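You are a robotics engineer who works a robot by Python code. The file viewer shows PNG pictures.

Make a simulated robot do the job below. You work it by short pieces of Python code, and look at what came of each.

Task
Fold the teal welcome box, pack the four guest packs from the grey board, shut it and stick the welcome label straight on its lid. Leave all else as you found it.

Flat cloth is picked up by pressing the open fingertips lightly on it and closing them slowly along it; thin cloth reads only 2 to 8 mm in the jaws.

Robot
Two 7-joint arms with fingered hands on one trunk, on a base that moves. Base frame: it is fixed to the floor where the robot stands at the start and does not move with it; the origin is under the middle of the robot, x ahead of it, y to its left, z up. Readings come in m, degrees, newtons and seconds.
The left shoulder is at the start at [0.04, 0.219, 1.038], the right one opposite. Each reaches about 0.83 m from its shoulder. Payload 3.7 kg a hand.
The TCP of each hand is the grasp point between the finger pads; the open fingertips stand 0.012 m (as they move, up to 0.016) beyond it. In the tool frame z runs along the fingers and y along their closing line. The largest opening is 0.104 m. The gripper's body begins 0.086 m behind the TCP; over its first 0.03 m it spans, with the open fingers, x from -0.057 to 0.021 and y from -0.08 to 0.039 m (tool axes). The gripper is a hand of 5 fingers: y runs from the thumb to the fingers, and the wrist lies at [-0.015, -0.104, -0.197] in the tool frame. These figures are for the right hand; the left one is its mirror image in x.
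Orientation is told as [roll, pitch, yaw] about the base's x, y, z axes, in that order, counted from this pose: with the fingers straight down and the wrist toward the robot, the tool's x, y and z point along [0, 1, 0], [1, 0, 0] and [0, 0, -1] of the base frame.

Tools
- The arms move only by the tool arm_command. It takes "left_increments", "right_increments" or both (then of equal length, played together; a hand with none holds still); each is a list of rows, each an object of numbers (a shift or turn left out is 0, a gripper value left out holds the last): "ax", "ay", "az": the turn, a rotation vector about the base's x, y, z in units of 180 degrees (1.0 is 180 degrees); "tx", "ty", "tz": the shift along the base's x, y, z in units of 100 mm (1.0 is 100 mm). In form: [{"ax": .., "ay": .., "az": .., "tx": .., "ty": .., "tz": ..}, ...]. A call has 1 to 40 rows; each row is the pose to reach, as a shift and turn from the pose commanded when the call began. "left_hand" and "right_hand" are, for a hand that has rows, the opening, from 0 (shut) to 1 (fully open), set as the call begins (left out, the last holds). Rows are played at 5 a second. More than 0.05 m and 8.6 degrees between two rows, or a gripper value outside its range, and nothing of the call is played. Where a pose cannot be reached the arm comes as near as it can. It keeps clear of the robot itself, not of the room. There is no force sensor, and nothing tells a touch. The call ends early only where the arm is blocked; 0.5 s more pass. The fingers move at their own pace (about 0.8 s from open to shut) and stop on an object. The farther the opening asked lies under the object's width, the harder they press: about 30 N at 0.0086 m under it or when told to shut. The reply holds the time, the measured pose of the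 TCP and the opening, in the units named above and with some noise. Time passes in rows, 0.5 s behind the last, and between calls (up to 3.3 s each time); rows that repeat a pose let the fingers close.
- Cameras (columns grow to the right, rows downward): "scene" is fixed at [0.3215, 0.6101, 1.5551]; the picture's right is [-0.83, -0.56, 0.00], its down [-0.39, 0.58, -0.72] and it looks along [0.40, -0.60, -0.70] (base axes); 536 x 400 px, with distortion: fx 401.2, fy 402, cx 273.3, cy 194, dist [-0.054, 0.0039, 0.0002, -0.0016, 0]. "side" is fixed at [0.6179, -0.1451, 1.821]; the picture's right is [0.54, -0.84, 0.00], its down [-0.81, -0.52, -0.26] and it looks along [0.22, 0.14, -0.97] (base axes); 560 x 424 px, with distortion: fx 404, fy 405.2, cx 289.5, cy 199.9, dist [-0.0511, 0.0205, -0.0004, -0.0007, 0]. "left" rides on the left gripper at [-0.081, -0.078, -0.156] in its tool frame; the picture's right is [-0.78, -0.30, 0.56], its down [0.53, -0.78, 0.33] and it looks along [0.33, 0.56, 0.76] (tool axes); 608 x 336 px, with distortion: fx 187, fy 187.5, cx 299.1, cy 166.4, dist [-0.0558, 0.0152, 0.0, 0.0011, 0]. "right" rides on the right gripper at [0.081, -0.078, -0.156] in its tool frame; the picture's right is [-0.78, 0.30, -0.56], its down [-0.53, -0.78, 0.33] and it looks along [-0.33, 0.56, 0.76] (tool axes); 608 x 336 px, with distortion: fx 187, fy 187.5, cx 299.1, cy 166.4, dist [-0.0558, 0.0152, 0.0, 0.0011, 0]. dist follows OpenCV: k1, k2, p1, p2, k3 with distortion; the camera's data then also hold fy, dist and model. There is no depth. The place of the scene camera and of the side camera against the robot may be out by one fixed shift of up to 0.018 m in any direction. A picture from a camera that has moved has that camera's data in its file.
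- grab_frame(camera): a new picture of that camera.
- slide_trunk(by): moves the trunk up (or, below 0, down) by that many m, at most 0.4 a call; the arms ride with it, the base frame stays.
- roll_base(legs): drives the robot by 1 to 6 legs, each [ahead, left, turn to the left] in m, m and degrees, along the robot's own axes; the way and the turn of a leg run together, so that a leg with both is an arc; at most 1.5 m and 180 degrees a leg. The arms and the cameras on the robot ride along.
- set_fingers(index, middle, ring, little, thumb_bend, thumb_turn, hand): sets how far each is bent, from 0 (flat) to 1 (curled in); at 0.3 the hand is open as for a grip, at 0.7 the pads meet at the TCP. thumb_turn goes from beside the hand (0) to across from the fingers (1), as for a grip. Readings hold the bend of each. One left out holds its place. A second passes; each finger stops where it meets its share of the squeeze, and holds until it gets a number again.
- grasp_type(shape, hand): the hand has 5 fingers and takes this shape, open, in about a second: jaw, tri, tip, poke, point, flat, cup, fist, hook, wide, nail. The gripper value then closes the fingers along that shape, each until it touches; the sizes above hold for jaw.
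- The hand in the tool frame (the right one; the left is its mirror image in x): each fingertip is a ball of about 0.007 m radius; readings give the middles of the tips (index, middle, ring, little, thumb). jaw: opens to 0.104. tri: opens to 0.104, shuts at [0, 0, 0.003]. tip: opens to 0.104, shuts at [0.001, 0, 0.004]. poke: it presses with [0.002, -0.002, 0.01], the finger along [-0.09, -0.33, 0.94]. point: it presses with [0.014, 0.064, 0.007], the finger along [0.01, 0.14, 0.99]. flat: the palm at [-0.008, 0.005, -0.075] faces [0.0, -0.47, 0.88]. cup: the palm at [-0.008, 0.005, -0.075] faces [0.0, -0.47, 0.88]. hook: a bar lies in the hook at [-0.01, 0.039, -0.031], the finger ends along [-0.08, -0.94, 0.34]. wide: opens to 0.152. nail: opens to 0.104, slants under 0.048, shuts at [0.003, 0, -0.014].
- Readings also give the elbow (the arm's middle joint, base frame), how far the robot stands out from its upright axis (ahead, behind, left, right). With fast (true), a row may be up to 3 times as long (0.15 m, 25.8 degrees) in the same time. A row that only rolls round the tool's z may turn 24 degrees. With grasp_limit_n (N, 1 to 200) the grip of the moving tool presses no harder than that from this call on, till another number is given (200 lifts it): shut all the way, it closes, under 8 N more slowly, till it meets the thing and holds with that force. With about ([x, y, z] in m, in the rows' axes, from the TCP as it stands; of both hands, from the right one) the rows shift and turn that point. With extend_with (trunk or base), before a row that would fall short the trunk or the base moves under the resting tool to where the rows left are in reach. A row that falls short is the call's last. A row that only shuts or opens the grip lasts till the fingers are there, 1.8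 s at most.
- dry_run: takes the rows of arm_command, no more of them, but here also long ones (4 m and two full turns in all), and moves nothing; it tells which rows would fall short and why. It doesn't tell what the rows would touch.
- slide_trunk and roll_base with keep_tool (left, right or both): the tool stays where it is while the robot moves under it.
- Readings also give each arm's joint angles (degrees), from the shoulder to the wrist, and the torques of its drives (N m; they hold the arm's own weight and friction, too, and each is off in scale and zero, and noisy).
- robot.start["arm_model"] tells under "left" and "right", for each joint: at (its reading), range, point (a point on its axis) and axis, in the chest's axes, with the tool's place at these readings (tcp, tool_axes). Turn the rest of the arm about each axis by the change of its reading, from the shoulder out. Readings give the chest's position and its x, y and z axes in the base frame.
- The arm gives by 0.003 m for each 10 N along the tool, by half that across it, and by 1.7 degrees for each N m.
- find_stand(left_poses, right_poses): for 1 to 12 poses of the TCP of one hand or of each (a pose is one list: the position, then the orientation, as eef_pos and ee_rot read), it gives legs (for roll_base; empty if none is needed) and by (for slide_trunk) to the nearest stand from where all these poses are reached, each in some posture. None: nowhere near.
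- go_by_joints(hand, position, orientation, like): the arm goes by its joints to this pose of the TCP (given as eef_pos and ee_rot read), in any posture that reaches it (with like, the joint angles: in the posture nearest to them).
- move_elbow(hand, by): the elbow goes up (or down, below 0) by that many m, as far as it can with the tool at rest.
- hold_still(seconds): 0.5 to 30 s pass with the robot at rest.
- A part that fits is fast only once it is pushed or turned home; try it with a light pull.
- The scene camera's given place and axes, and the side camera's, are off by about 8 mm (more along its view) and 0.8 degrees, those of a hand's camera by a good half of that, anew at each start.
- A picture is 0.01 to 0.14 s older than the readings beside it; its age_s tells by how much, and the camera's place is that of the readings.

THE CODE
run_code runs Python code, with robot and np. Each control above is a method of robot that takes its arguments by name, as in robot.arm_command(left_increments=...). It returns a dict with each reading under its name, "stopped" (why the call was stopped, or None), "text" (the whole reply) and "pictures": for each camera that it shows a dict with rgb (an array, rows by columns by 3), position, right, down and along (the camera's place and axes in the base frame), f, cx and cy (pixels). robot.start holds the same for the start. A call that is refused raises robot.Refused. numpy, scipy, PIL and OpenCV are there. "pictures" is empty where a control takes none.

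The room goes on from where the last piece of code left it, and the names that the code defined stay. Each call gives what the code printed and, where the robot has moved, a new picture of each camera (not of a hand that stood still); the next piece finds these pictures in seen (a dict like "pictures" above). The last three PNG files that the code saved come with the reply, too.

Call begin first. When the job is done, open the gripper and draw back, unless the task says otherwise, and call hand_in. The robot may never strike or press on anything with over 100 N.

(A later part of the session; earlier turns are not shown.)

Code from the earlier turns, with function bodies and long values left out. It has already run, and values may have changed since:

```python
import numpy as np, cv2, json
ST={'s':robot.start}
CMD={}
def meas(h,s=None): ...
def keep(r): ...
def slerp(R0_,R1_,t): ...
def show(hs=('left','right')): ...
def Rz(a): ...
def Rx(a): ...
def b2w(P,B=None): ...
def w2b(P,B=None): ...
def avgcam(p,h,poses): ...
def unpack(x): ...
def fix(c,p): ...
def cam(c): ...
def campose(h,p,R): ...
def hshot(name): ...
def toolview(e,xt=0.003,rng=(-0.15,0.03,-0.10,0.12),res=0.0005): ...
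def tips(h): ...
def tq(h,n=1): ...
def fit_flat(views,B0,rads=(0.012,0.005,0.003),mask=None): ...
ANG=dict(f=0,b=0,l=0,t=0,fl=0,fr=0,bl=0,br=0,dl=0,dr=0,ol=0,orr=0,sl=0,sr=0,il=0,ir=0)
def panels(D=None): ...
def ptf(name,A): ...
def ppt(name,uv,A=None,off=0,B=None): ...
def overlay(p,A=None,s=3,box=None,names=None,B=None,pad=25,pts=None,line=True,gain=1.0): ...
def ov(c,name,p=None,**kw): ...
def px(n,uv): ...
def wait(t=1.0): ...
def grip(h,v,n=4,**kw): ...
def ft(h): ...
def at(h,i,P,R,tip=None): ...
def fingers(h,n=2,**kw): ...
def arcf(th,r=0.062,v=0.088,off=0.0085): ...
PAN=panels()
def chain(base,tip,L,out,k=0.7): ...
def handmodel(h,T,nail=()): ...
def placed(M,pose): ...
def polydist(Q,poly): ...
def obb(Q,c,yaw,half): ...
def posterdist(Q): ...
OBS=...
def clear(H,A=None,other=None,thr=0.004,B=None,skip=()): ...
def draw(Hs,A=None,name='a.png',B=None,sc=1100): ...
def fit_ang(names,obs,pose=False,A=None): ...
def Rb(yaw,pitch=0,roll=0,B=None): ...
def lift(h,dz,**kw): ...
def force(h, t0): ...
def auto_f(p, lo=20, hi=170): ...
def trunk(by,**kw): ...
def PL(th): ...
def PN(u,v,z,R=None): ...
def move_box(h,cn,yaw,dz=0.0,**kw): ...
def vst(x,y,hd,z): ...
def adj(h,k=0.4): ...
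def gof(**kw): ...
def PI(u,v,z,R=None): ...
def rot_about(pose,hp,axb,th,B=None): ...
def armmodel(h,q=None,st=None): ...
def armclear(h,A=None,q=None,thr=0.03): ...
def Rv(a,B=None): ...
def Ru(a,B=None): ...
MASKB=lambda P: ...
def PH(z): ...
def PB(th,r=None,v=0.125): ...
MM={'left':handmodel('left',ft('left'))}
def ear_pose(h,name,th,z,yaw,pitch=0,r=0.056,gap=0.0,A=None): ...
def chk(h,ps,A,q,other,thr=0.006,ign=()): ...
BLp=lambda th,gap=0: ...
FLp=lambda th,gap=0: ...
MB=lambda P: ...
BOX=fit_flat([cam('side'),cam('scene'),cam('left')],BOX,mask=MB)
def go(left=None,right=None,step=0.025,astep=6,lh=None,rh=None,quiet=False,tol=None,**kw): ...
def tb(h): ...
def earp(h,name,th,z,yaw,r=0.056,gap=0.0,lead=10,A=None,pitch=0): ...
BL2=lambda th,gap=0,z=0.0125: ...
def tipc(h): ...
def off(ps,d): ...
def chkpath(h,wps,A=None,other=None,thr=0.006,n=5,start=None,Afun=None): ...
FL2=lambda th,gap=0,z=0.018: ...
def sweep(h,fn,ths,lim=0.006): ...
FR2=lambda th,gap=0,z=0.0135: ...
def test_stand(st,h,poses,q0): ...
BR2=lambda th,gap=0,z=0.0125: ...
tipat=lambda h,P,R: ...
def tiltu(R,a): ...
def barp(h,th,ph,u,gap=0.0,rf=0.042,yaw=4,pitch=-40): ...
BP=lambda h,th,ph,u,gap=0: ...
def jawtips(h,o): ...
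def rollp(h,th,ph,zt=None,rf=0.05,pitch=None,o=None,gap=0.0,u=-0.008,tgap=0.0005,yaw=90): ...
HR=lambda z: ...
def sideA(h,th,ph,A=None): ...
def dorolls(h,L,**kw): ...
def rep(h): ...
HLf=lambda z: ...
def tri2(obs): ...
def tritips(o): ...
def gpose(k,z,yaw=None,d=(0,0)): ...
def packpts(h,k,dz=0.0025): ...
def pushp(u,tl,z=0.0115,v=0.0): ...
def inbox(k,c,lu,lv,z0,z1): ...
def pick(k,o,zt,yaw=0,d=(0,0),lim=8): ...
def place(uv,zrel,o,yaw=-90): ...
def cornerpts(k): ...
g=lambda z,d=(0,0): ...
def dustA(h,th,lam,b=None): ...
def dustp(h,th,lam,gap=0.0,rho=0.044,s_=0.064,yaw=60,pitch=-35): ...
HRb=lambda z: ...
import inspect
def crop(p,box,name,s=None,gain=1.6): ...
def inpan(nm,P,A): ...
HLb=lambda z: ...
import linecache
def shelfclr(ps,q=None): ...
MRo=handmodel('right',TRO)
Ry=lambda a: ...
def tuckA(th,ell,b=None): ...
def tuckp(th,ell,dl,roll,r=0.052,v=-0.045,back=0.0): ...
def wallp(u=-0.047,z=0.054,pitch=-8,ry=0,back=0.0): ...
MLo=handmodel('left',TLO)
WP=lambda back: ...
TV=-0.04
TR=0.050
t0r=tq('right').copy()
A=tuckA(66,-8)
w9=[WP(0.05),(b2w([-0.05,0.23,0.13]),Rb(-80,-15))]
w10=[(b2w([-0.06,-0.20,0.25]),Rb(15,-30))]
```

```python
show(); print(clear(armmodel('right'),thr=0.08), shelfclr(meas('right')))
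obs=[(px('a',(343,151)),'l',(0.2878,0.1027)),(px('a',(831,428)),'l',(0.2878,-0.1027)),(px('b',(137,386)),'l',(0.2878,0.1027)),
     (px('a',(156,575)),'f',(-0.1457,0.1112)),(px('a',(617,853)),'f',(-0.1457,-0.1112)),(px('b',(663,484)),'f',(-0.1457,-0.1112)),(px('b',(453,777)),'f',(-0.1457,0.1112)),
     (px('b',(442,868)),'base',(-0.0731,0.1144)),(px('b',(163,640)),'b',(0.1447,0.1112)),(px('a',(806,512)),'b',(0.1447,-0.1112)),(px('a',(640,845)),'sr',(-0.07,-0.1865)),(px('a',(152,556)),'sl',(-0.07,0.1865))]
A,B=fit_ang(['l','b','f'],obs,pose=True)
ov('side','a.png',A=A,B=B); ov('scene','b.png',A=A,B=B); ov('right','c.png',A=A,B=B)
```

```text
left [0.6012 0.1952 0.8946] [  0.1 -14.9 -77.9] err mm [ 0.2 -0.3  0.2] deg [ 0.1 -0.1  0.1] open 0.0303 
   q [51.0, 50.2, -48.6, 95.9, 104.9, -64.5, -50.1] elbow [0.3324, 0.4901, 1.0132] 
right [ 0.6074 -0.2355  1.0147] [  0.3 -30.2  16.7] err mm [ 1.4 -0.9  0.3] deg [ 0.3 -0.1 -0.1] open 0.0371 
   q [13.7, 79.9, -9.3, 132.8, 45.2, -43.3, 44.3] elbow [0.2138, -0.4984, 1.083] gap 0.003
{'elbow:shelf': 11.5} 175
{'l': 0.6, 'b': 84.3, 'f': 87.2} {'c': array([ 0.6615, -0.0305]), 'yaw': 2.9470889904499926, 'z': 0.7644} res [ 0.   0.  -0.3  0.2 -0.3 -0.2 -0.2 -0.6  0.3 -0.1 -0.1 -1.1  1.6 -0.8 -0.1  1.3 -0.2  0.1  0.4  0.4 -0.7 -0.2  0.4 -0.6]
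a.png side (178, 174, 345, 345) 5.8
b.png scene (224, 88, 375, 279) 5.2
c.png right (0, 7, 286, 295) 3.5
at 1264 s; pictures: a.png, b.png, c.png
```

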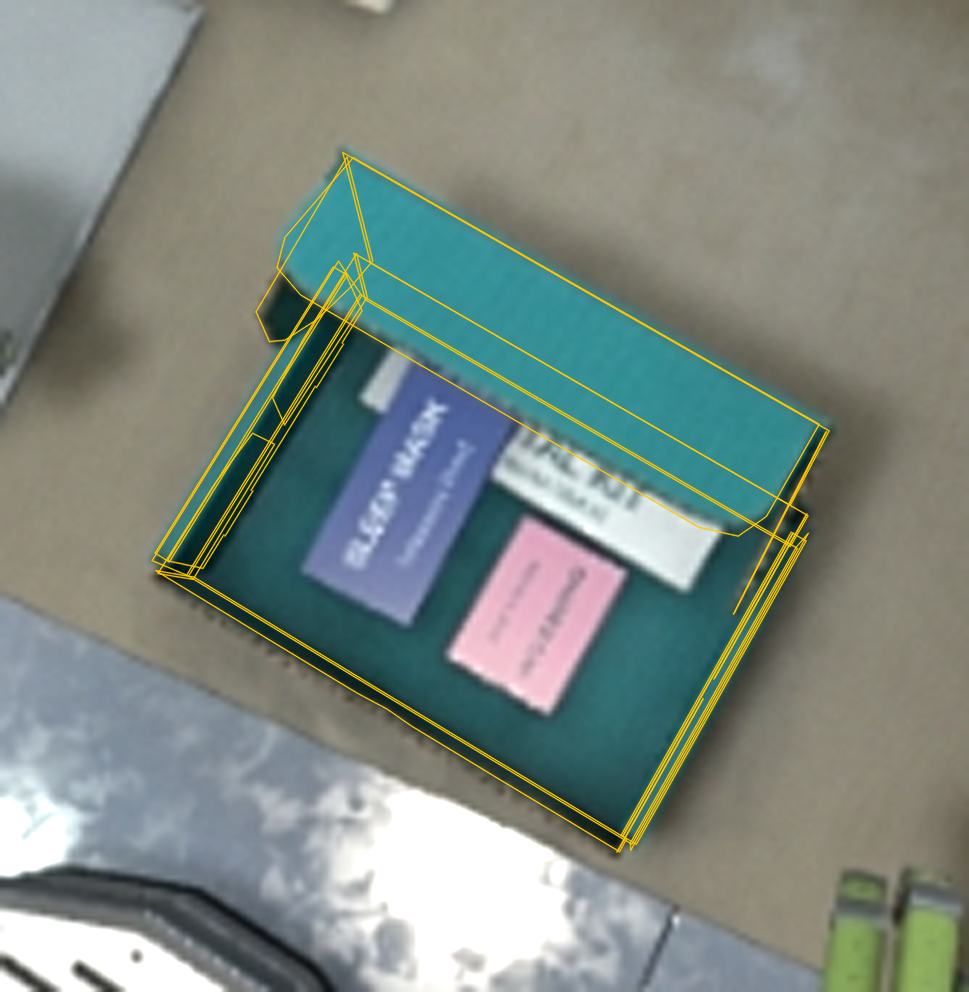

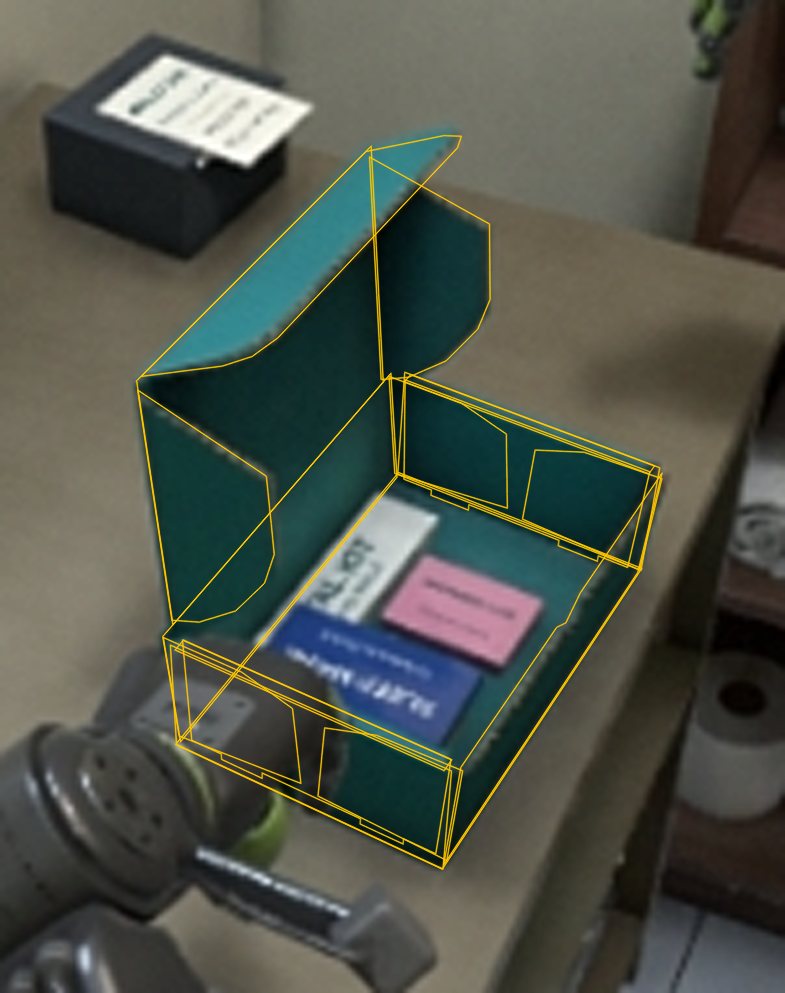

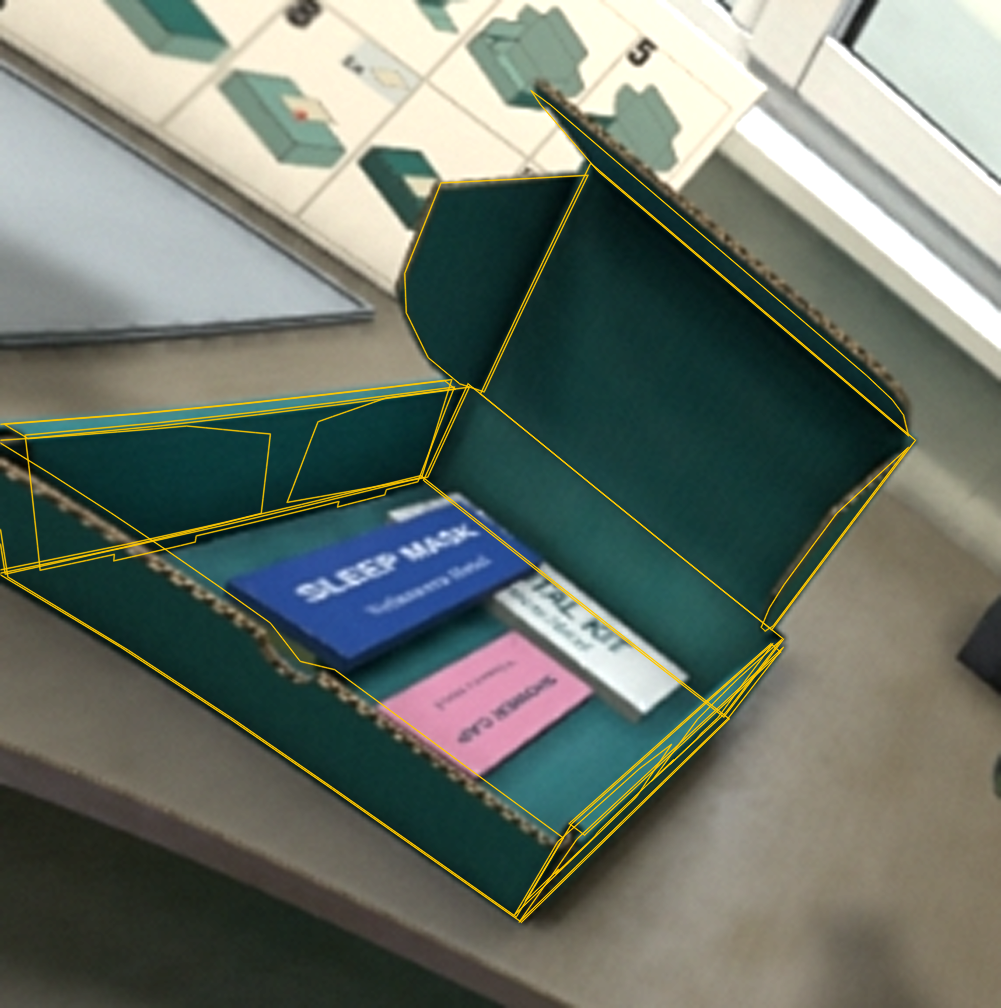

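```python
BOX.update(B); ANG.update(l=0.6,b=84.3,f=85,t=63.5)
OC=0.48; TJ=jawtips('right',OC); MRj=handmodel('right',TJ); print(TJ.round(4))
def closeA(be,th,b): return dict(ANG,b=b,l=180-be-b,t=th)
def closep(be,th,b,r,fg=0.002,pmax=-6,gap=0.0,v=0.0):
    A=closeA(be,th,b); P=ppt('t',[(0.2878+r,v)],A,-0.0092-gap)[0]
    for pitch in np.arange(pmax,-60,-0.5):
        R=Rb(0,pitch); ps=(P-R@TJ[4],R); Q=w2b(ps[0]+TJ[:2]@R.T); q=inpan('l',Q,A)
        d=polydist(q,PAN['l'][3]).min()-0.007
        if d>fg and (q[:,2]<0).all(): break
    return ps,pitch
CSEQ=[(95,63.5,84.3,0.053),(90,71,84.5,0.052),(82,74,85,0.051),(70,74,86,0.050),(55,73,87,0.049),(48,78,87,0.048),(40,87,87,0.046),(34,96,87,0.045),(30,101,87,0.044),(26,101,87,0.044),(22,100,87,0.044)]
MM['right']=MRj; q=np.array([46,20,-40,120,10,-90,40.])
for be,th,b,r in CSEQ:
    ps,pi=closep(be,th,b,r); A=closeA(be,th,b); q,c,e=chk('right',ps,A,q,None,thr=0.006)
    print(be,th,pi,'tip',w2b(ppt('t',[(0.3524,0)],A,-0.002))[0].round(4),'thumb',w2b(ps[0]+ps[1]@TJ[4]).round(3),q.round(),c,e)
print('rim',w2b(ppt('f',[(-0.1457,0.05)]))[0].round(4))
MM['right']=MRo
w11=[(b2w([-0.03,-0.12,0.27]),Rb(8,-25)),(b2w([0.02,-0.02,0.30]),Rb(0,-10))]
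chkpath('right',w11,thr=0.03)
```

```text
[[ 0.0062  0.0316  0.0045]
 [-0.0106  0.0318  0.0044]
 [-0.0273  0.0324 -0.0002]
 [-0.0423  0.0344 -0.012 ]
 [ 0.0002 -0.0322  0.0025]]
95 63.5 -6.0 tip [ 0.0383 -0.      0.2477] thumb [ 0.052 -0.     0.248] [ 65.   9. -36.  86.  20. -99.  34.] {'thT:t': 0.2} (np.float64(0.0), np.float64(0.238))
90 71 -6.0 tip [ 0.0193 -0.      0.2357] thumb [ 0.034 -0.     0.238] [  62.   10.  -36.   92.   20. -101.   36.] {'thT:t': 0.2} (np.float64(0.0), np.float64(0.233))
82 74 -6.0 tip [-0.0043 -0.      0.2224] thumb [ 0.01  -0.     0.228] [  59.   11.  -36.   98.   20. -103.   37.] {'thT:t': 0.2} (np.float64(0.0), np.float64(0.227))
70 74 -6.0 tip [-0.0353  0.      0.2018] thumb [-0.021 -0.     0.21 ] [  54.   13.  -37.  106.   19. -106.   40.] {'thT:t': 0.2} (np.float64(0.0), np.float64(0.221))
55 73 -6.0 tip [-0.067  -0.      0.1691] thumb [-0.054 -0.     0.181] [  48.   15.  -39.  114.   16. -107.   43.] {'idxT:l': 2.2, 'midT:l': 2.4, 'rngT:l': 5.1, 'thT:t': 0.2} (np.float64(0.0), np.float64(0.213))
48 78 -14.5 tip [-0.0754  0.      0.1458] thumb [-0.065 -0.     0.16 ] [  42.   19.  -43.  122.    8. -101.   46.] {'idxT:l': 2.2, 'midT:l': 2.4, 'rngT:l': 5.1, 'thT:t': 0.2} (np.float64(0.0), np.float64(0.198))
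40 87 -23.0 tip [-0.0776 -0.      0.1163] thumb [-0.07  -0.     0.135] [ 35.  23. -48. 126.  -4. -92.  51.] {'idxT:l': 2.2, 'midT:l': 2.4, 'rngT:l': 5.0, 'thT:t': 0.2} (np.float64(0.0), np.float64(0.184))
34 96 -29.0 tip [-0.0731 -0.      0.0943] thumb [-0.07   0.     0.115] [ 30.  25. -51. 126. -13. -85.  55.] {'idxT:l': 2.0, 'midT:l': 2.3, 'rngT:l': 4.9, 'thT:t': 0.2} (np.float64(0.0), np.float64(0.175))
30 101 -31.5 tip [-0.0692 -0.      0.0816] thumb [-0.069  0.     0.103] [ 28.  26. -53. 126. -18. -81.  57.] {'idxT:l': 2.1, 'midT:l': 2.3, 'rngT:l': 5.0, 'thT:t': 0.2} (np.float64(0.0), np.float64(0.172))
26 101 -35.5 tip [-0.0696  0.      0.0714] thumb [-0.071 -0.     0.093] [ 25.  27. -55. 125. -25. -77.  61.] {'idxT:l': 2.1, 'midT:l': 2.3, 'rngT:l': 5.0, 'thT:t': 0.2} (np.float64(0.0), np.float64(0.169))
22 100 -39.5 tip [-0.0704 -0.      0.0614] thumb [-0.073 -0.     0.083] [ 22.  28. -56. 124. -32. -73.  65.] {'idxT:l': 2.1, 'midT:l': 2.3, 'rngT:l': 5.0, 'thT:t': 0.2} (np.float64(0.0), np.float64(0.166))
rim [-0.0787  0.05    0.0716]
0 [48, 50, -31, 130, 36, -81, 43] {'elbow:shelf': 15.4} ik 0.0 0.061
1 [71, 22, -45, 105, 34, -105, 48] {} ik 0.0 0.171
at 1264 s; pictures: none, as the robot has not moved
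```

```python
go(right=w11,step=0.02)
keep(robot.grasp_type(shape='jaw',hand='right')); grip('right',OC); print(ft('right').round(4)); MM['right']=MRj
keep(robot.grasp_type(shape='jaw',hand='left')); OL=0.5; grip('left',OL); TL=jawtips('left',OL); MLs=handmodel('left',TL); MM['left']=MLs
def stopp(gap=0.0,vc=0.015,z=0.042,pitch=-10,ry=-10,b=87,yaw=-90):
    A=dict(ANG,b=b); 
    for it in range(3):
        R=Rb(yaw,pitch)@Ry(ry); T=(TL[[0,4]]@R.T)@Rz(BOX['yaw']); d=T[0]-T[1]; yaw-=np.degrees(np.arctan2(d[0],-d[1]))
    P=ppt('b',[(0.0731+z,vc)],A,-0.0092-gap)[0]; return (P-R@TL[[0,4]].mean(0),R)
for pitch,ry in ((-10,-10),(-20,-8),(-25,-3)):
    ps=stopp(pitch=pitch,ry=ry)
    for be,th in ((55,73),(30,101)):
        A=closeA(be,th,87); o=placed(MRj,closep(be,th,87,0.046)[0])
        print(pitch,ry,be,w2b(ps[0]+TL[[0,4]]@ps[1].T).round(3).tolist(),(ps[0]+ps[1]@[0.015,-0.104,-0.197]).round(3),chk('left',ps,A,np.array(ST['s']['left_joint angles']),o,thr=0.012))
print(ST['s']['robot x, y, heading'],ST['s']['chest position'])
```

```text
right [ 0.6822 -0.0491  1.0665] [ -0.2 -10.    3.2] err mm [-0.3  0.3  2.1] deg [-0.2 -0.   0.2] open 0.0371 
   q [71.4, 21.3, -44.1, 105.1, 33.9, -105.6, 47.6] elbow [0.4668, -0.2807, 1.0557] gap 0.172
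[[ 0.0057  0.0322  0.0042]
 [-0.0104  0.0323  0.0035]
 [-0.0274  0.0319  0.001 ]
 [-0.0432  0.0344 -0.0117]
 [-0.0005 -0.0327  0.0031]]
-10 -10 55 [[0.084, -0.018, 0.046], [0.084, 0.048, 0.035]] [0.777 0.131 0.978] (array([ 73.2798,  -9.5159, -54.2328,   7.5661,  98.9675, -68.5764, -78.0807]), {'idx1:b': 9.8, 'idx2:b': 0.8, 'idxT:b': -0.1, 'th1:b': 3.1, 'th2:b': -4.6, 'thT:b': -3.8, 'idx1:l': 9.0, 'idx2:l': 1.4, 'idxT:l': 7.1, 'th1:l': 0.2, 'th2:l': -4.5, 'thT:l': 10.6}, (np.float64(0.0151), ''))
-10 -10 30 [[0.084, -0.018, 0.046], [0.084, 0.048, 0.035]] [0.777 0.131 0.978] (array([ 73.2798,  -9.5159, -54.2328,   7.5661,  98.9675, -68.5764, -78.0807]), {'idx1:b': 9.8, 'idx2:b': 0.8, 'idxT:b': -0.1, 'th1:b': 3.1, 'th2:b': -4.6, 'thT:b': -3.8, 'idx1:l': 9.7, 'idx2:l': 1.5, 'idxT:l': 7.2, 'th1:l': 2.8, 'th2:l': -4.5, 'thT:l': 10.6}, (np.float64(0.0151), ''))
-20 -8 55 [[0.084, -0.016, 0.052], [0.084, 0.046, 0.03]] [0.765 0.158 0.954] (array([ 70.6804,  -7.3386, -48.9904,   7.5942, 104.541 , -68.3868, -86.7081]), {'idx2:b': -0.1, 'idxT:b': -0.4, 'th1:b': -6.7, 'th2:b': -6.8, 'thT:b': -4.3, 'idx1:l': 11.3, 'idx2:l': -0.1, 'idxT:l': 1.8, 'th1:l': -7.5, 'th2:l': -6.8}, (np.float64(0.011), ''))
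-20 -8 30 [[0.084, -0.016, 0.052], [0.084, 0.046, 0.03]] [0.765 0.158 0.954] (array([ 70.6804,  -7.3386, -48.9904,   7.5942, 104.541 , -68.3868, -86.7081]), {'idx2:b': -0.1, 'idxT:b': -0.4, 'th1:b': -6.7, 'th2:b': -6.8, 'thT:b': -4.3, 'idx2:l': -0.0, 'idxT:l': 1.9, 'th1:l': -6.8, 'th2:l': -6.7}, (np.float64(0.011), ''))
-25 -3 55 [[0.084, -0.015, 0.054], [0.084, 0.045, 0.027]] [0.746 0.169 0.942] (array([ 69.0242,  -6.4243, -46.3136,   7.8291, 107.5048, -67.0921, -93.1855]), {'idx2:b': -1.4, 'idxT:b': -1.2, 'th1:b': -10.8, 'th2:b': -9.5, 'thT:b': -5.8, 'idx1:l': 9.8, 'idx2:l': -1.4, 'idxT:l': -0.6, 'th1:l': -11.7, 'th2:l': -8.4}, (np.float64(0.0035), ''))
-25 -3 30 [[0.084, -0.015, 0.054], [0.084, 0.045, 0.027]] [0.746 0.169 0.942] (array([ 69.0242,  -6.4243, -46.3136,   7.8291, 107.5048, -67.0921, -93.1855]), {'idx2:b': -1.4, 'idxT:b': -1.2, 'th1:b': -10.8, 'th2:b': -9.5, 'thT:b': -5.8, 'idx2:l': -1.3, 'idxT:l': -0.5, 'th1:l': -12.1, 'th2:l': -9.1}, (np.float64(0.0035), ''))
[0.1272, 0.0325, 1.4] [0.1299, 0.0318, 1.134]
at 1273 s; pictures: scene, right, left, side
```

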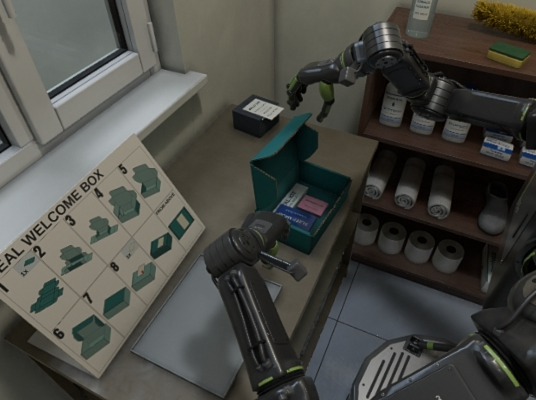

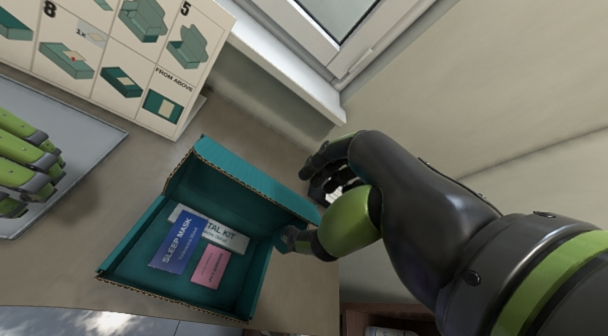

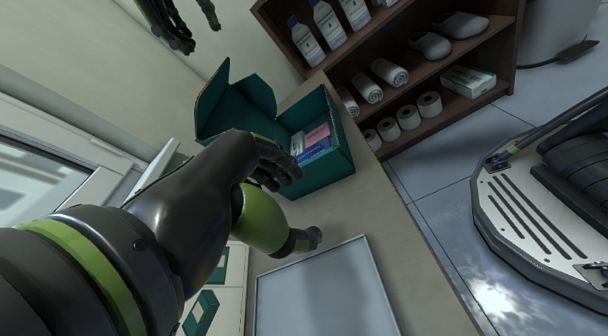

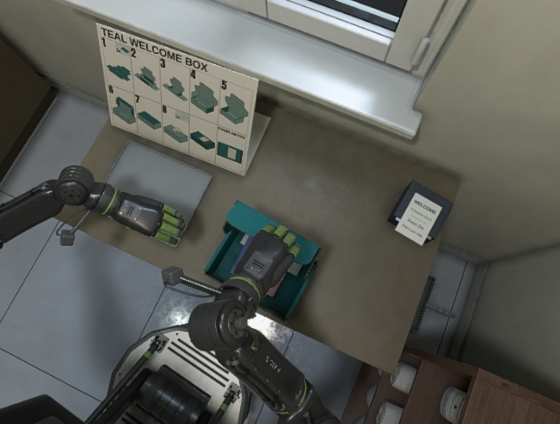

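```python
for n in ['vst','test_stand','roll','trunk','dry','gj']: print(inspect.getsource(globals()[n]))
print(ST['s']['stands out'])
def stopp(gap=0.0,vc=0.015,z=0.042,pitch=-5,ry=-12,b=87,yaw=-90):
    A=closeA(40,90,b); g=0.0; skip=[k for k in list(PAN)+list(OBS) if k not in('b','l')]
    for it in range(12):
        R=Rb(yaw,pitch)@Ry(ry); P=ppt('b',[(0.0731+z,vc)],A,-0.0092-g)[0]; ps=(P-R@TL[[0,4]].mean(0),R)
        c=clear(placed(MLs,ps),A,thr=0.03,skip=skip); mi=min(v for k,v in c.items() if k.startswith('idx')); mt=min(v for k,v in c.items() if k.startswith('th'))
        g-=(mi+mt)/2000*0.8; yaw+=np.degrees((mt-mi)/66)*0.7
    return off(ps,[gap,0,0])
ps=stopp(); print(w2b(ps[0]+TL[[0,4]]@ps[1].T).round(4),(ps[0]+ps[1]@[0.015,-0.104,-0.197]).round(3),clear(placed(MLs,ps),closeA(40,90,87),thr=0.008))
```

```text
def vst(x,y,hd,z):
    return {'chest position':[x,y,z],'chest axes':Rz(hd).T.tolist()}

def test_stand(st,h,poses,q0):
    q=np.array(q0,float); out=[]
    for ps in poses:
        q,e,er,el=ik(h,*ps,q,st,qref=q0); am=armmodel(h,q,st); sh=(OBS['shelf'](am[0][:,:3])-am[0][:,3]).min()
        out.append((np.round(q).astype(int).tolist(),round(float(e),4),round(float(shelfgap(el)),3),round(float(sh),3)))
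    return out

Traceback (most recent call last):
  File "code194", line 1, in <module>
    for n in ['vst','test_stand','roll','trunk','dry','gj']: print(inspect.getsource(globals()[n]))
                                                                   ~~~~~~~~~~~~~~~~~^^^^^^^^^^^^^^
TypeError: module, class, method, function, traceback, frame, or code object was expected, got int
at 1273 s; pictures: none, as the robot has not moved
```

```python
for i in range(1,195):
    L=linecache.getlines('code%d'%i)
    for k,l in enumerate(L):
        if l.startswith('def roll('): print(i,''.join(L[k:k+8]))
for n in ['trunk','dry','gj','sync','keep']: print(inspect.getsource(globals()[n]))
print(ST['s']['stands out'])
def stopp(gap=0.0,vc=0.015,z=0.042,pitch=-5,ry=-12,b=87,yaw=-90):
    A=closeA(40,90,b); g=0.0; skip=[k for k in list(PAN)+list(OBS) if k not in('b','l')]
    for it in range(12):
        R=Rb(yaw,pitch)@Ry(ry); P=ppt('b',[(0.0731+z,vc)],A,-0.0092-g)[0]; ps=(P-R@TL[[0,4]].mean(0),R)
        c=clear(placed(MLs,ps),A,thr=0.03,skip=skip); mi=min(v for k,v in c.items() if k.startswith('idx')); mt=min(v for k,v in c.items() if k.startswith('th'))
        g-=(mi+mt)/2000*0.8; yaw+=np.degrees((mt-mi)/66)*0.7
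    return off(ps,[gap,0,0])
ps=stopp(); print(w2b(ps[0]+TL[[0,4]]@ps[1].T).round(4),(ps[0]+ps[1]@[0.015,-0.104,-0.197]).round(3),clear(placed(MLs,ps),closeA(40,90,87),thr=0.008))
```

```text
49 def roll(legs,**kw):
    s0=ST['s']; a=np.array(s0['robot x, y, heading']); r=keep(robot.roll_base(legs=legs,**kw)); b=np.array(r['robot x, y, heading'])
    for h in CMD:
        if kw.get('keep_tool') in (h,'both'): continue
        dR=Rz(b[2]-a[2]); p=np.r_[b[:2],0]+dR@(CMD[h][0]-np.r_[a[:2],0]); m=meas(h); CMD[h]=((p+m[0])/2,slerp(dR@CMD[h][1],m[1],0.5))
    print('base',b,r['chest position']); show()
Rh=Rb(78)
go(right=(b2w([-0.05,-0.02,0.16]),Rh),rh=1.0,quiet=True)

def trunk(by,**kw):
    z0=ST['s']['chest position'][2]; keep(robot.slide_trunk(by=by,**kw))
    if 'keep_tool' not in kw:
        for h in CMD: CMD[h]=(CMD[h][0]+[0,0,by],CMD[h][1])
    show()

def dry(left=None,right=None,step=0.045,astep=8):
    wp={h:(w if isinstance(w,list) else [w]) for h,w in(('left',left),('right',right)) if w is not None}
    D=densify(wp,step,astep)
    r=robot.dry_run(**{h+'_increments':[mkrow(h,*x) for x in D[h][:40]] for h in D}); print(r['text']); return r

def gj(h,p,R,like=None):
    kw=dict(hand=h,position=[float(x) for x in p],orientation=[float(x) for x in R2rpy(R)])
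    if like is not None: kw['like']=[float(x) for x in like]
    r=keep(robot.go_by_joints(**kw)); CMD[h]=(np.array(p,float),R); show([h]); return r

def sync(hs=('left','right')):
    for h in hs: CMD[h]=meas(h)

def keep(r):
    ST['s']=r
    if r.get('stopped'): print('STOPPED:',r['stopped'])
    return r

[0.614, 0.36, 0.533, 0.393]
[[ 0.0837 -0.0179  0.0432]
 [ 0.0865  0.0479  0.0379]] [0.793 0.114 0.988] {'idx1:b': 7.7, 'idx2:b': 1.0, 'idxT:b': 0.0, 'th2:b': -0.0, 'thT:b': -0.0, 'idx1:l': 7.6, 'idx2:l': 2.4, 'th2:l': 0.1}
at 1273 s; pictures: none, as the robot has not moved
```

```python
def roll(legs,**kw):
    s0=ST['s']; a=np.array(s0['robot x, y, heading']); r=keep(robot.roll_base(legs=legs,**kw)); b=np.array(r['robot x, y, heading'])
    for h in CMD:
        if kw.get('keep_tool') in (h,'both'): continue
        dR=Rz(b[2]-a[2]); p=np.r_[b[:2],0]+dR@(CMD[h][0]-np.r_[a[:2],0]); m=meas(h); CMD[h]=((p+m[0])/2,slerp(dR@CMD[h][1],m[1],0.5))
    print('base',b,r['chest position']); show()
PL=[stopp(),off(stopp(),[0.02,0,0.0]),off(stopp(),[0.02,0.06,0.07])]
PR=[closep(be,th,b,r)[0] for be,th,b,r in (CSEQ[0],CSEQ[4],CSEQ[7],CSEQ[10])]
for x,y,hd in ((0.16,0.03,-8),(0.17,0.03,-12),(0.185,0.03,-6),(0.18,0.02,-14)):
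    st=vst(x,y,hd,1.134); print(x,y,hd)
    print('  L',test_stand(st,'left',PL,[60,10,-50,50,95,-70,-70]))
    print('  R',test_stand(st,'right',PR,[45,20,-40,115,10,-95,45]))
```

```text
0.16 0.03 -8
  L [([66, 8, -53, 33, 92, -75, -61], 0.0, 0.665, 0.565), ([74, -1, -51, 8, 94, -76, -75], 0.0014, 0.612, 0.569), ([71, 16, -51, 39, 95, -84, -59], 0.0, 0.706, 0.628)]
  R [([66, -1, -40, 84, 21, -98, 34], 0.0, 0.237, 0.24), ([50, 7, -46, 112, 16, -107, 43], 0.0, 0.211, 0.215), ([32, 18, -58, 125, -14, -84, 52], 0.0, 0.182, 0.185), ([25, 22, -64, 123, -33, -72, 62], 0.0, 0.174, 0.176)]
0.17 0.03 -12
  L [([61, 18, -52, 49, 92, -74, -53], 0.0, 0.694, 0.565), ([64, 14, -52, 38, 93, -75, -59], 0.0, 0.669, 0.569), ([66, 26, -50, 53, 95, -82, -52], 0.0, 0.731, 0.628)]
  R [([67, -5, -42, 82, 21, -97, 34], 0.0, 0.239, 0.242), ([51, 4, -48, 111, 16, -106, 43], 0.0, 0.213, 0.216), ([33, 15, -61, 124, -14, -83, 52], 0.0, 0.186, 0.189), ([26, 20, -66, 122, -32, -71, 61], 0.0, 0.179, 0.181)]
0.185 0.03 -6
  L [([63, 10, -54, 44, 91, -74, -55], 0.0, 0.687, 0.565), ([67, 5, -53, 31, 92, -75, -62], 0.0, 0.659, 0.569), ([68, 18, -52, 49, 95, -82, -53], 0.0, 0.726, 0.628)]
  R [([64, 3, -40, 93, 21, -103, 37], 0.0, 0.224, 0.228), ([48, 9, -45, 119, 16, -111, 45], 0.0, 0.204, 0.208), ([30, 20, -59, 131, -17, -88, 54], 0.0, 0.173, 0.176), ([22, 25, -66, 128, -36, -76, 64], 0.0, 0.162, 0.164)]
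0.18 0.02 -14
  L [([57, 25, -51, 58, 92, -73, -49], 0.0, 0.706, 0.565), ([60, 21, -51, 49, 93, -74, -54], 0.0, 0.686, 0.569), ([63, 32, -48, 61, 96, -82, -48], 0.0, 0.741, 0.628)]
  R [([67, -8, -43, 82, 20, -97, 35], 0.0, 0.235, 0.239), ([51, 1, -50, 111, 15, -106, 43], 0.0, 0.21, 0.214), ([34, 12, -64, 124, -15, -84, 52], 0.0, 0.184, 0.187), ([26, 17, -69, 122, -33, -72, 61], 0.0, 0.177, 0.179)]
at 1273 s; pictures: none, as the robot has not moved
```

```python
roll([[0.047,0.006,-11.4]],keep_tool='both')
ov('side','a.png'); ov('right','b.png')
w12=[closep(95,63.5,84.3,0.053,gap=0.03)[0],closep(95,63.5,84.3,0.053,gap=0.008)[0]]
chkpath('right',w12,thr=0.012)
```

```text
base [ 0.1768  0.0347 -9.7   ] [0.1781, 0.0354, 1.1362]
left [0.6019 0.1974 0.8961] [  0.  -15.1 -77.8] err mm [0.9 1.9 1.7] deg [-0.1 -0.   0.2] open 0.0522 
   q [33.4, 78.4, -42.4, 116.7, 114.7, -46.6, -50.0] elbow [0.3587, 0.5375, 1.08] 
right [ 0.6829 -0.0478  1.0652] [-0.2 -9.8  3. ] err mm [0.4 1.6 0.8] deg [-0.2  0.2  0. ] open 0.0496 
   q [73.2, 11.0, -49.1, 105.4, 34.9, -105.6, 49.3] elbow [0.4697, -0.2869, 1.0587] gap 0.166
a.png side (178, 174, 345, 346) 5.8
b.png right (72, 111, 347, 336) 4.4
0 [76, 4, -51, 82, 34, -94, 42] {} ik 0.0 0.205
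1 [73, 5, -52, 86, 33, -94, 44] {'thT:t': 8.0} ik 0.0 0.198
at 1275 s; pictures: scene, side, a.png, b.png
```

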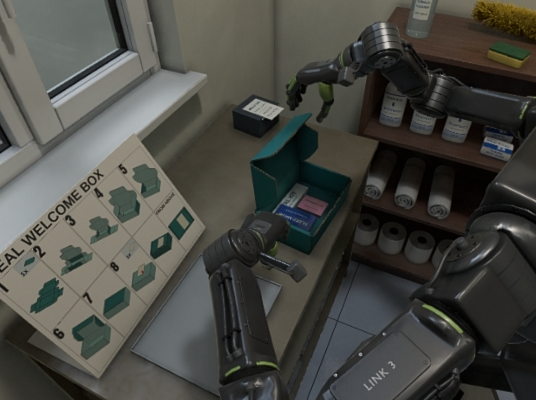

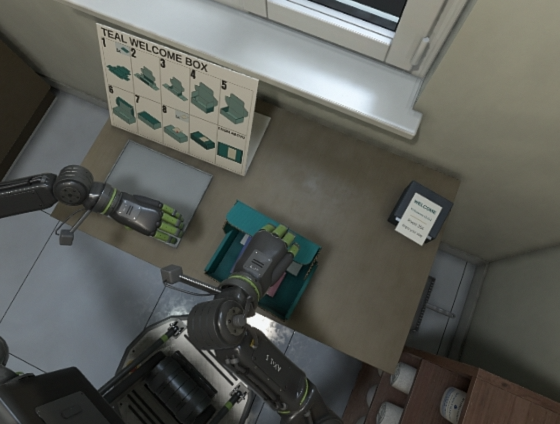

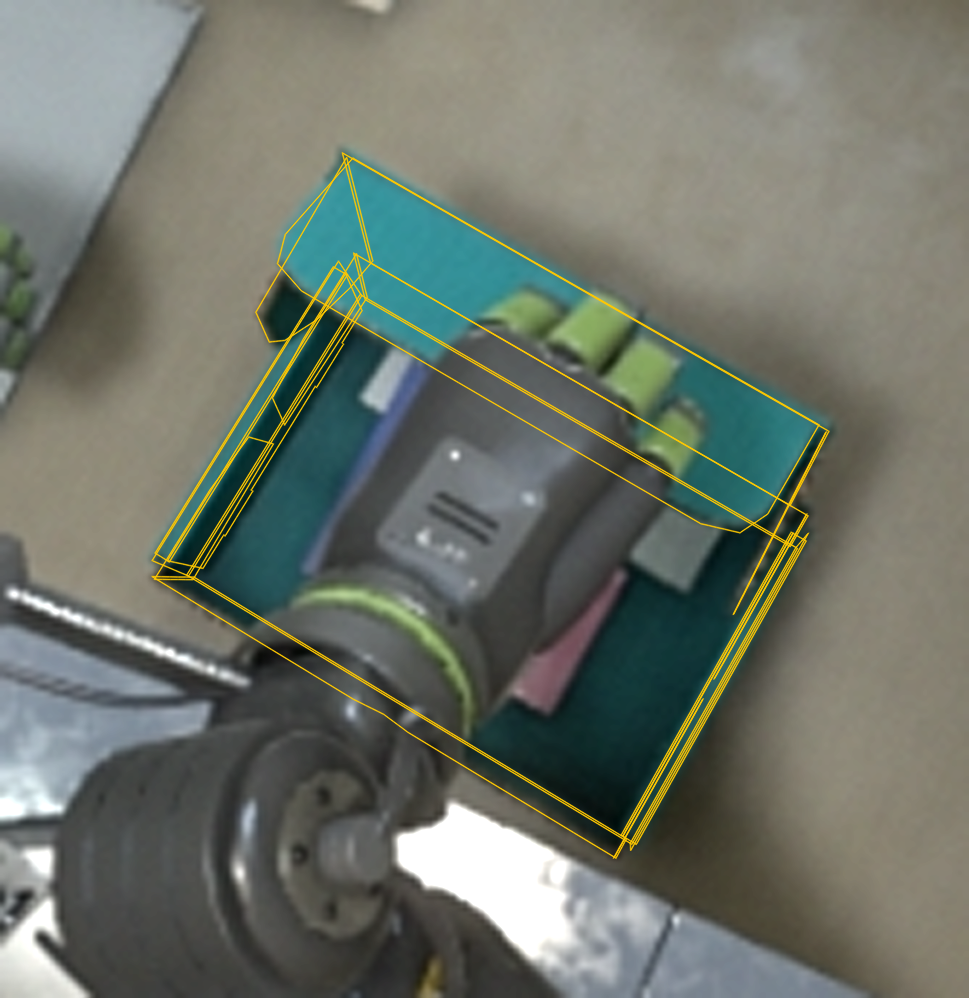

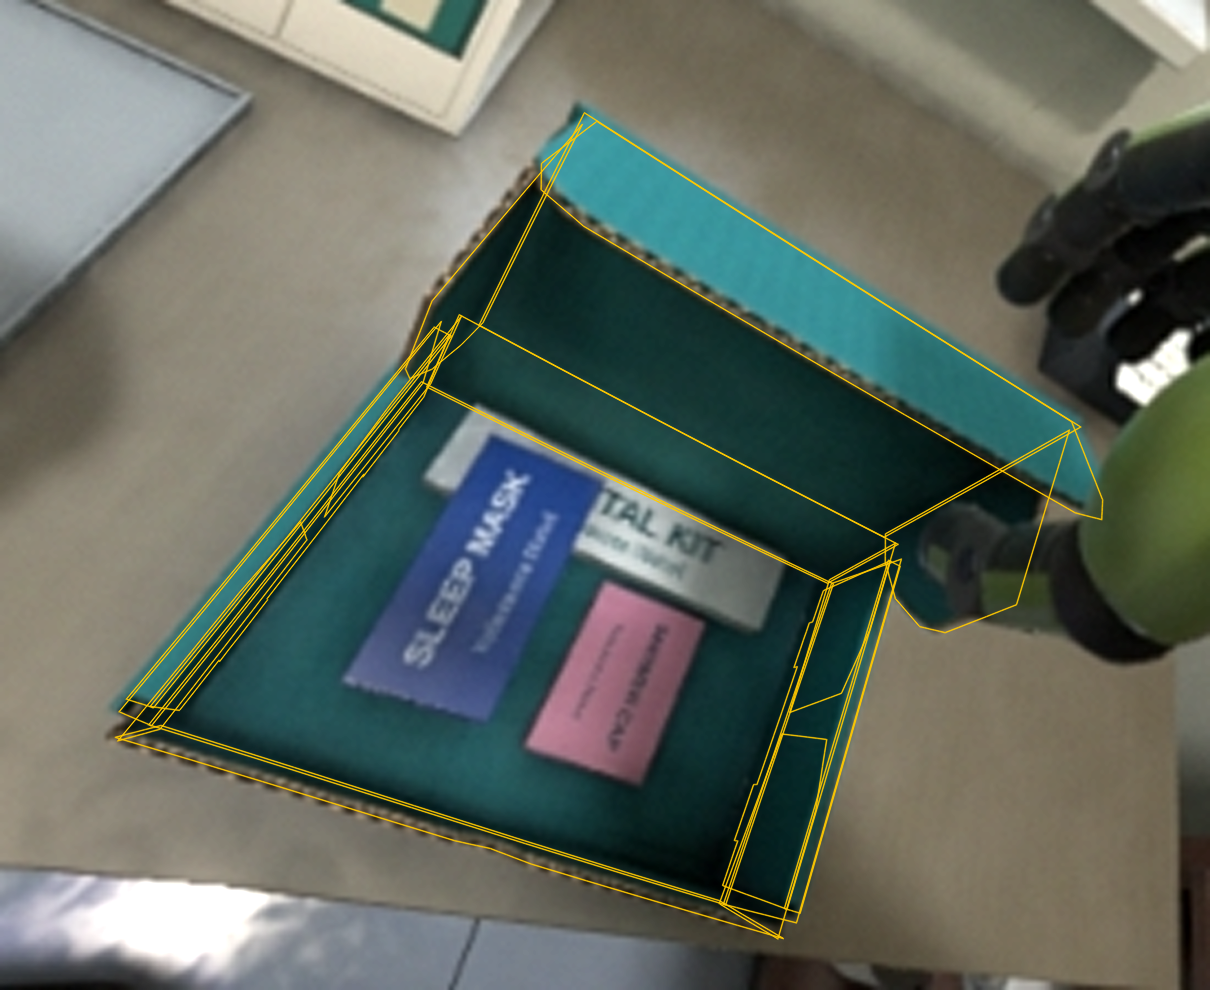

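```python
go(right=w12,step=0.012,quiet=True)
go(right=[closep(*c)[0] for c in CSEQ[:4]],step=0.005)
A=closeA(*CSEQ[3][:3])
ov('side','a.png',A=A); ov('scene','b.png',A=A); ov('left','c.png',A=A)
```

```text
right [ 0.6733 -0.0292  0.9815] [-0.2 -5.7  2.9] err mm [1.3 1.  1.3] deg [-0.2  0.3 -0.1] open 0.0492 
   q [69.9, 13.9, -61.0, 106.4, 35.4, -98.6, 58.0] elbow [0.4583, -0.2971, 1.0364] gap 0.158
a.png side (178, 192, 341, 346) 6.5
b.png scene (230, 100, 376, 279) 5.6
c.png left (198, 26, 379, 224) 5.1
at 1282 s; pictures: scene, right, side, a.png, b.png, c.png
```

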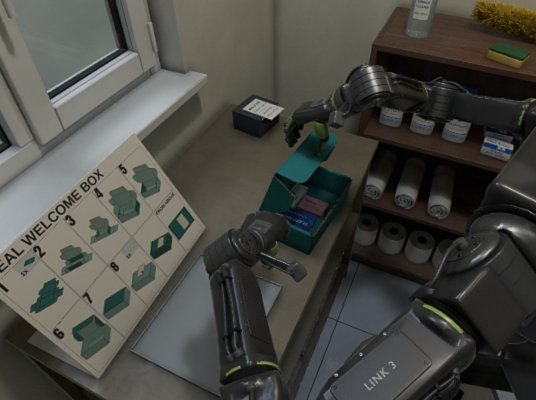

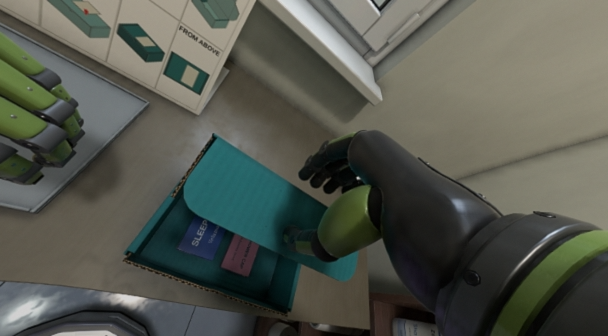

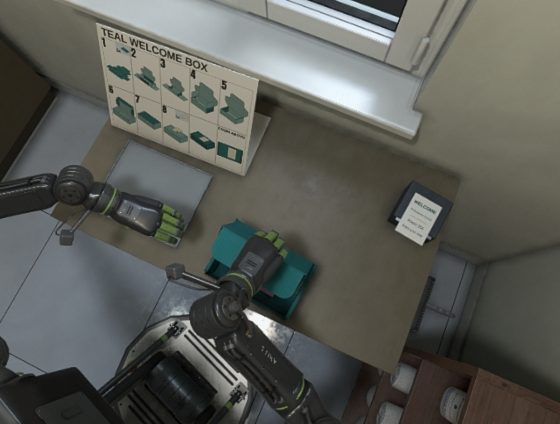

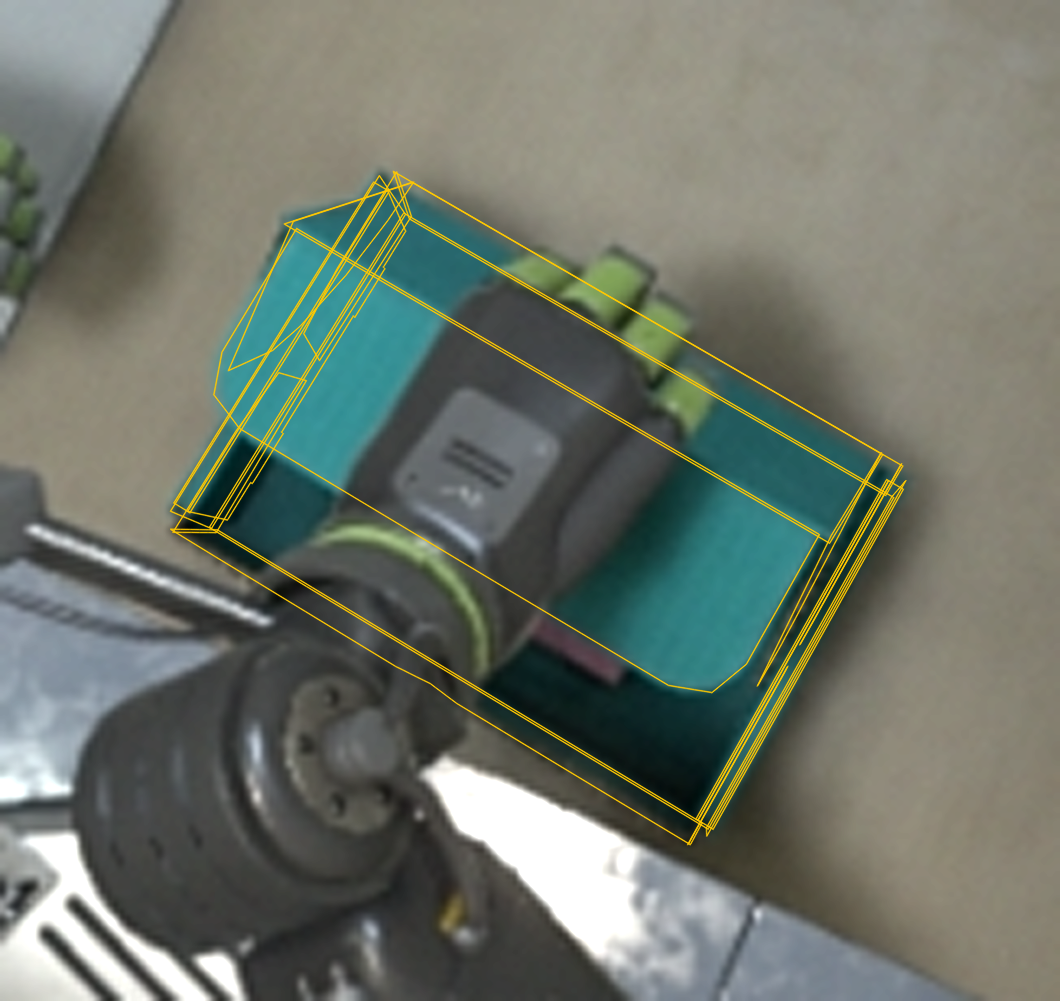

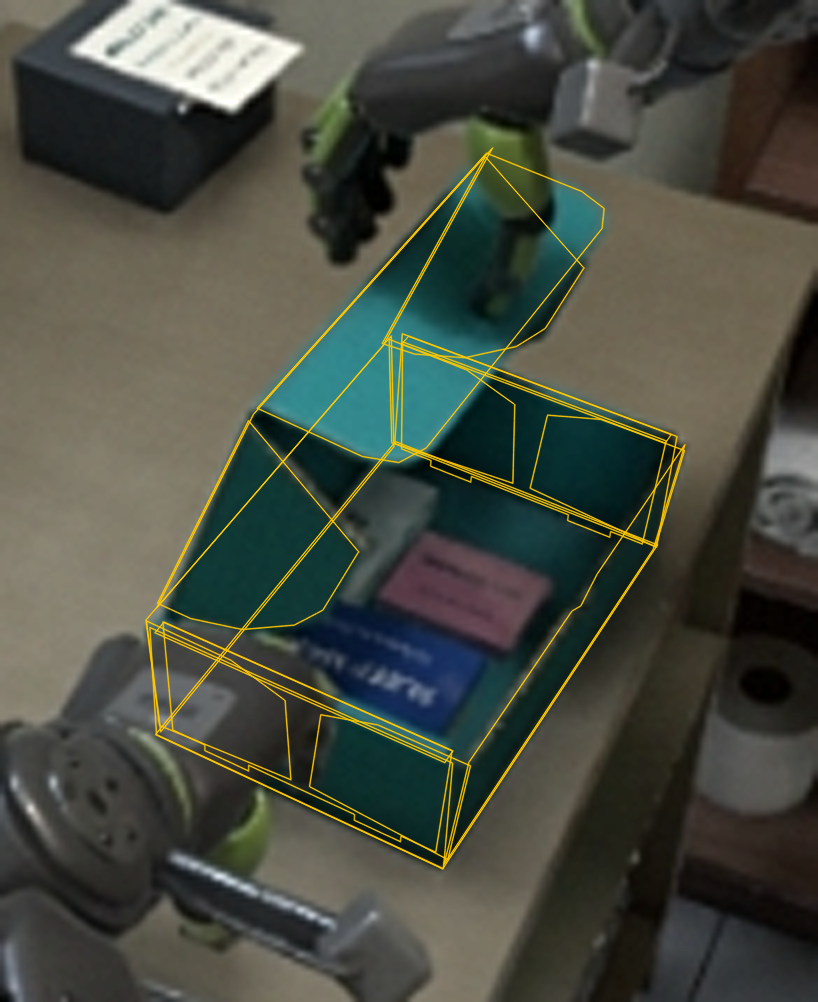

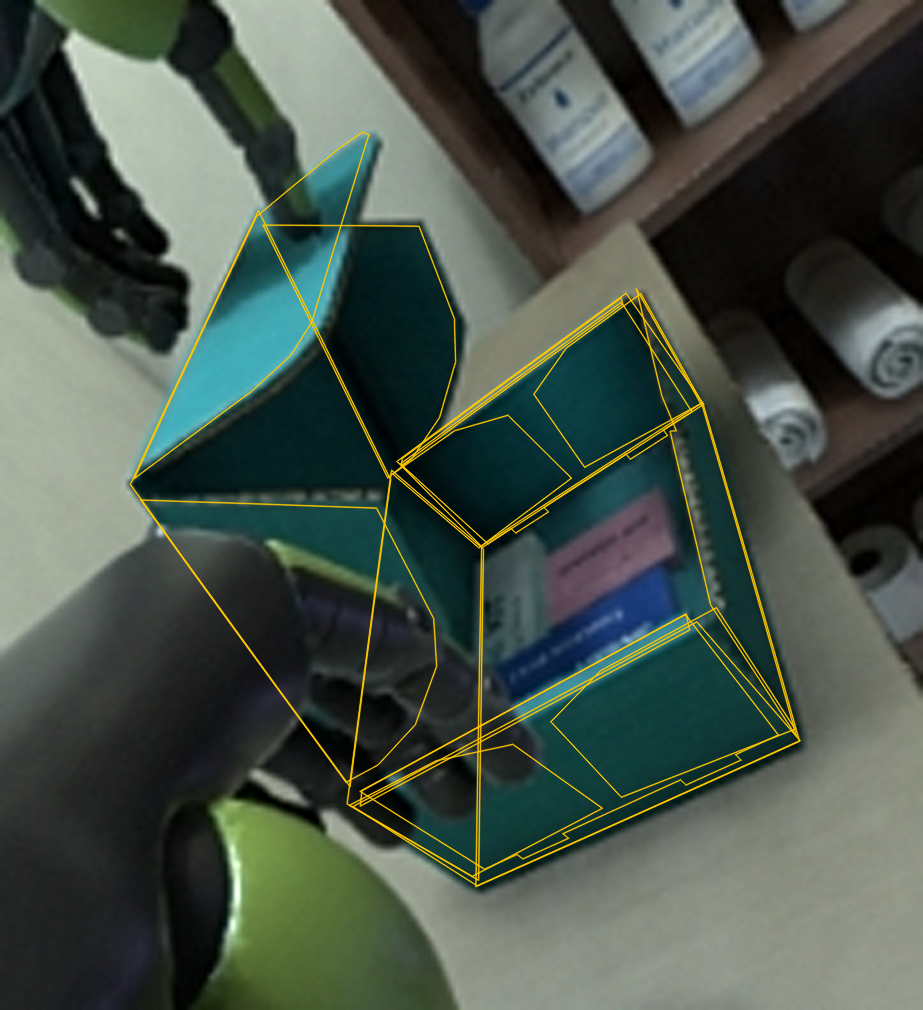

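```python
go(right=[closep(62,73.5,87,0.0495)[0],closep(55,73,88,0.049)[0]],step=0.005)
A=closeA(55,73,88)
ov('side','a.png',A=A); ov('scene','b.png',A=A); ov('left','c.png',A=A)
othR=placed(MRj,CMD['right'])
sp=stopp(b=88)
w13=[(b2w([0.08,0.20,0.12]),Rb(-85,-12)),off(sp,[0.012,0.10,0.05]),off(sp,[0.012,0.0,0.03]),off(sp,[0.008,0,0])]
chkpath('left',w13,A=A,other=othR,thr=0.012)
```

```text
right [ 0.6389 -0.0305  0.9545] [-0.3 -6.   3. ] err mm [1.2 1.4 3.5] deg [-0.3 -0.   0. ] open 0.0511 
   q [65.3, 16.5, -63.2, 114.7, 32.2, -100.4, 61.9] elbow [0.4429, -0.3105, 1.0121] gap 0.147
a.png side (178, 193, 341, 346) 6.5
b.png scene (231, 111, 376, 279) 6.0
c.png left (223, 28, 379, 224) 5.1
0 [54, 52, -48, 83, 106, -68, -56] {} ik 0.0 
1 [65, 30, -57, 57, 102, -79, -54] {} ik 0.0 
2 [67, 16, -60, 46, 98, -73, -53] {'idxT:b': 11.2, 'idxT:l': 11.2} ik 0.0 
3 [65, 15, -60, 44, 98, -71, -56] {'idxT:b': 8.0, 'thT:b': 8.0, 'idxT:l': 10.6, 'thT:l': 9.4, 'idx2:b': 9.2, 'th2:b': 8.0, 'idx2:l': 10.8, 'th2:l': 8.4} ik 0.0
at 1285 s; pictures: scene, right, side, a.png, b.png, c.png
```

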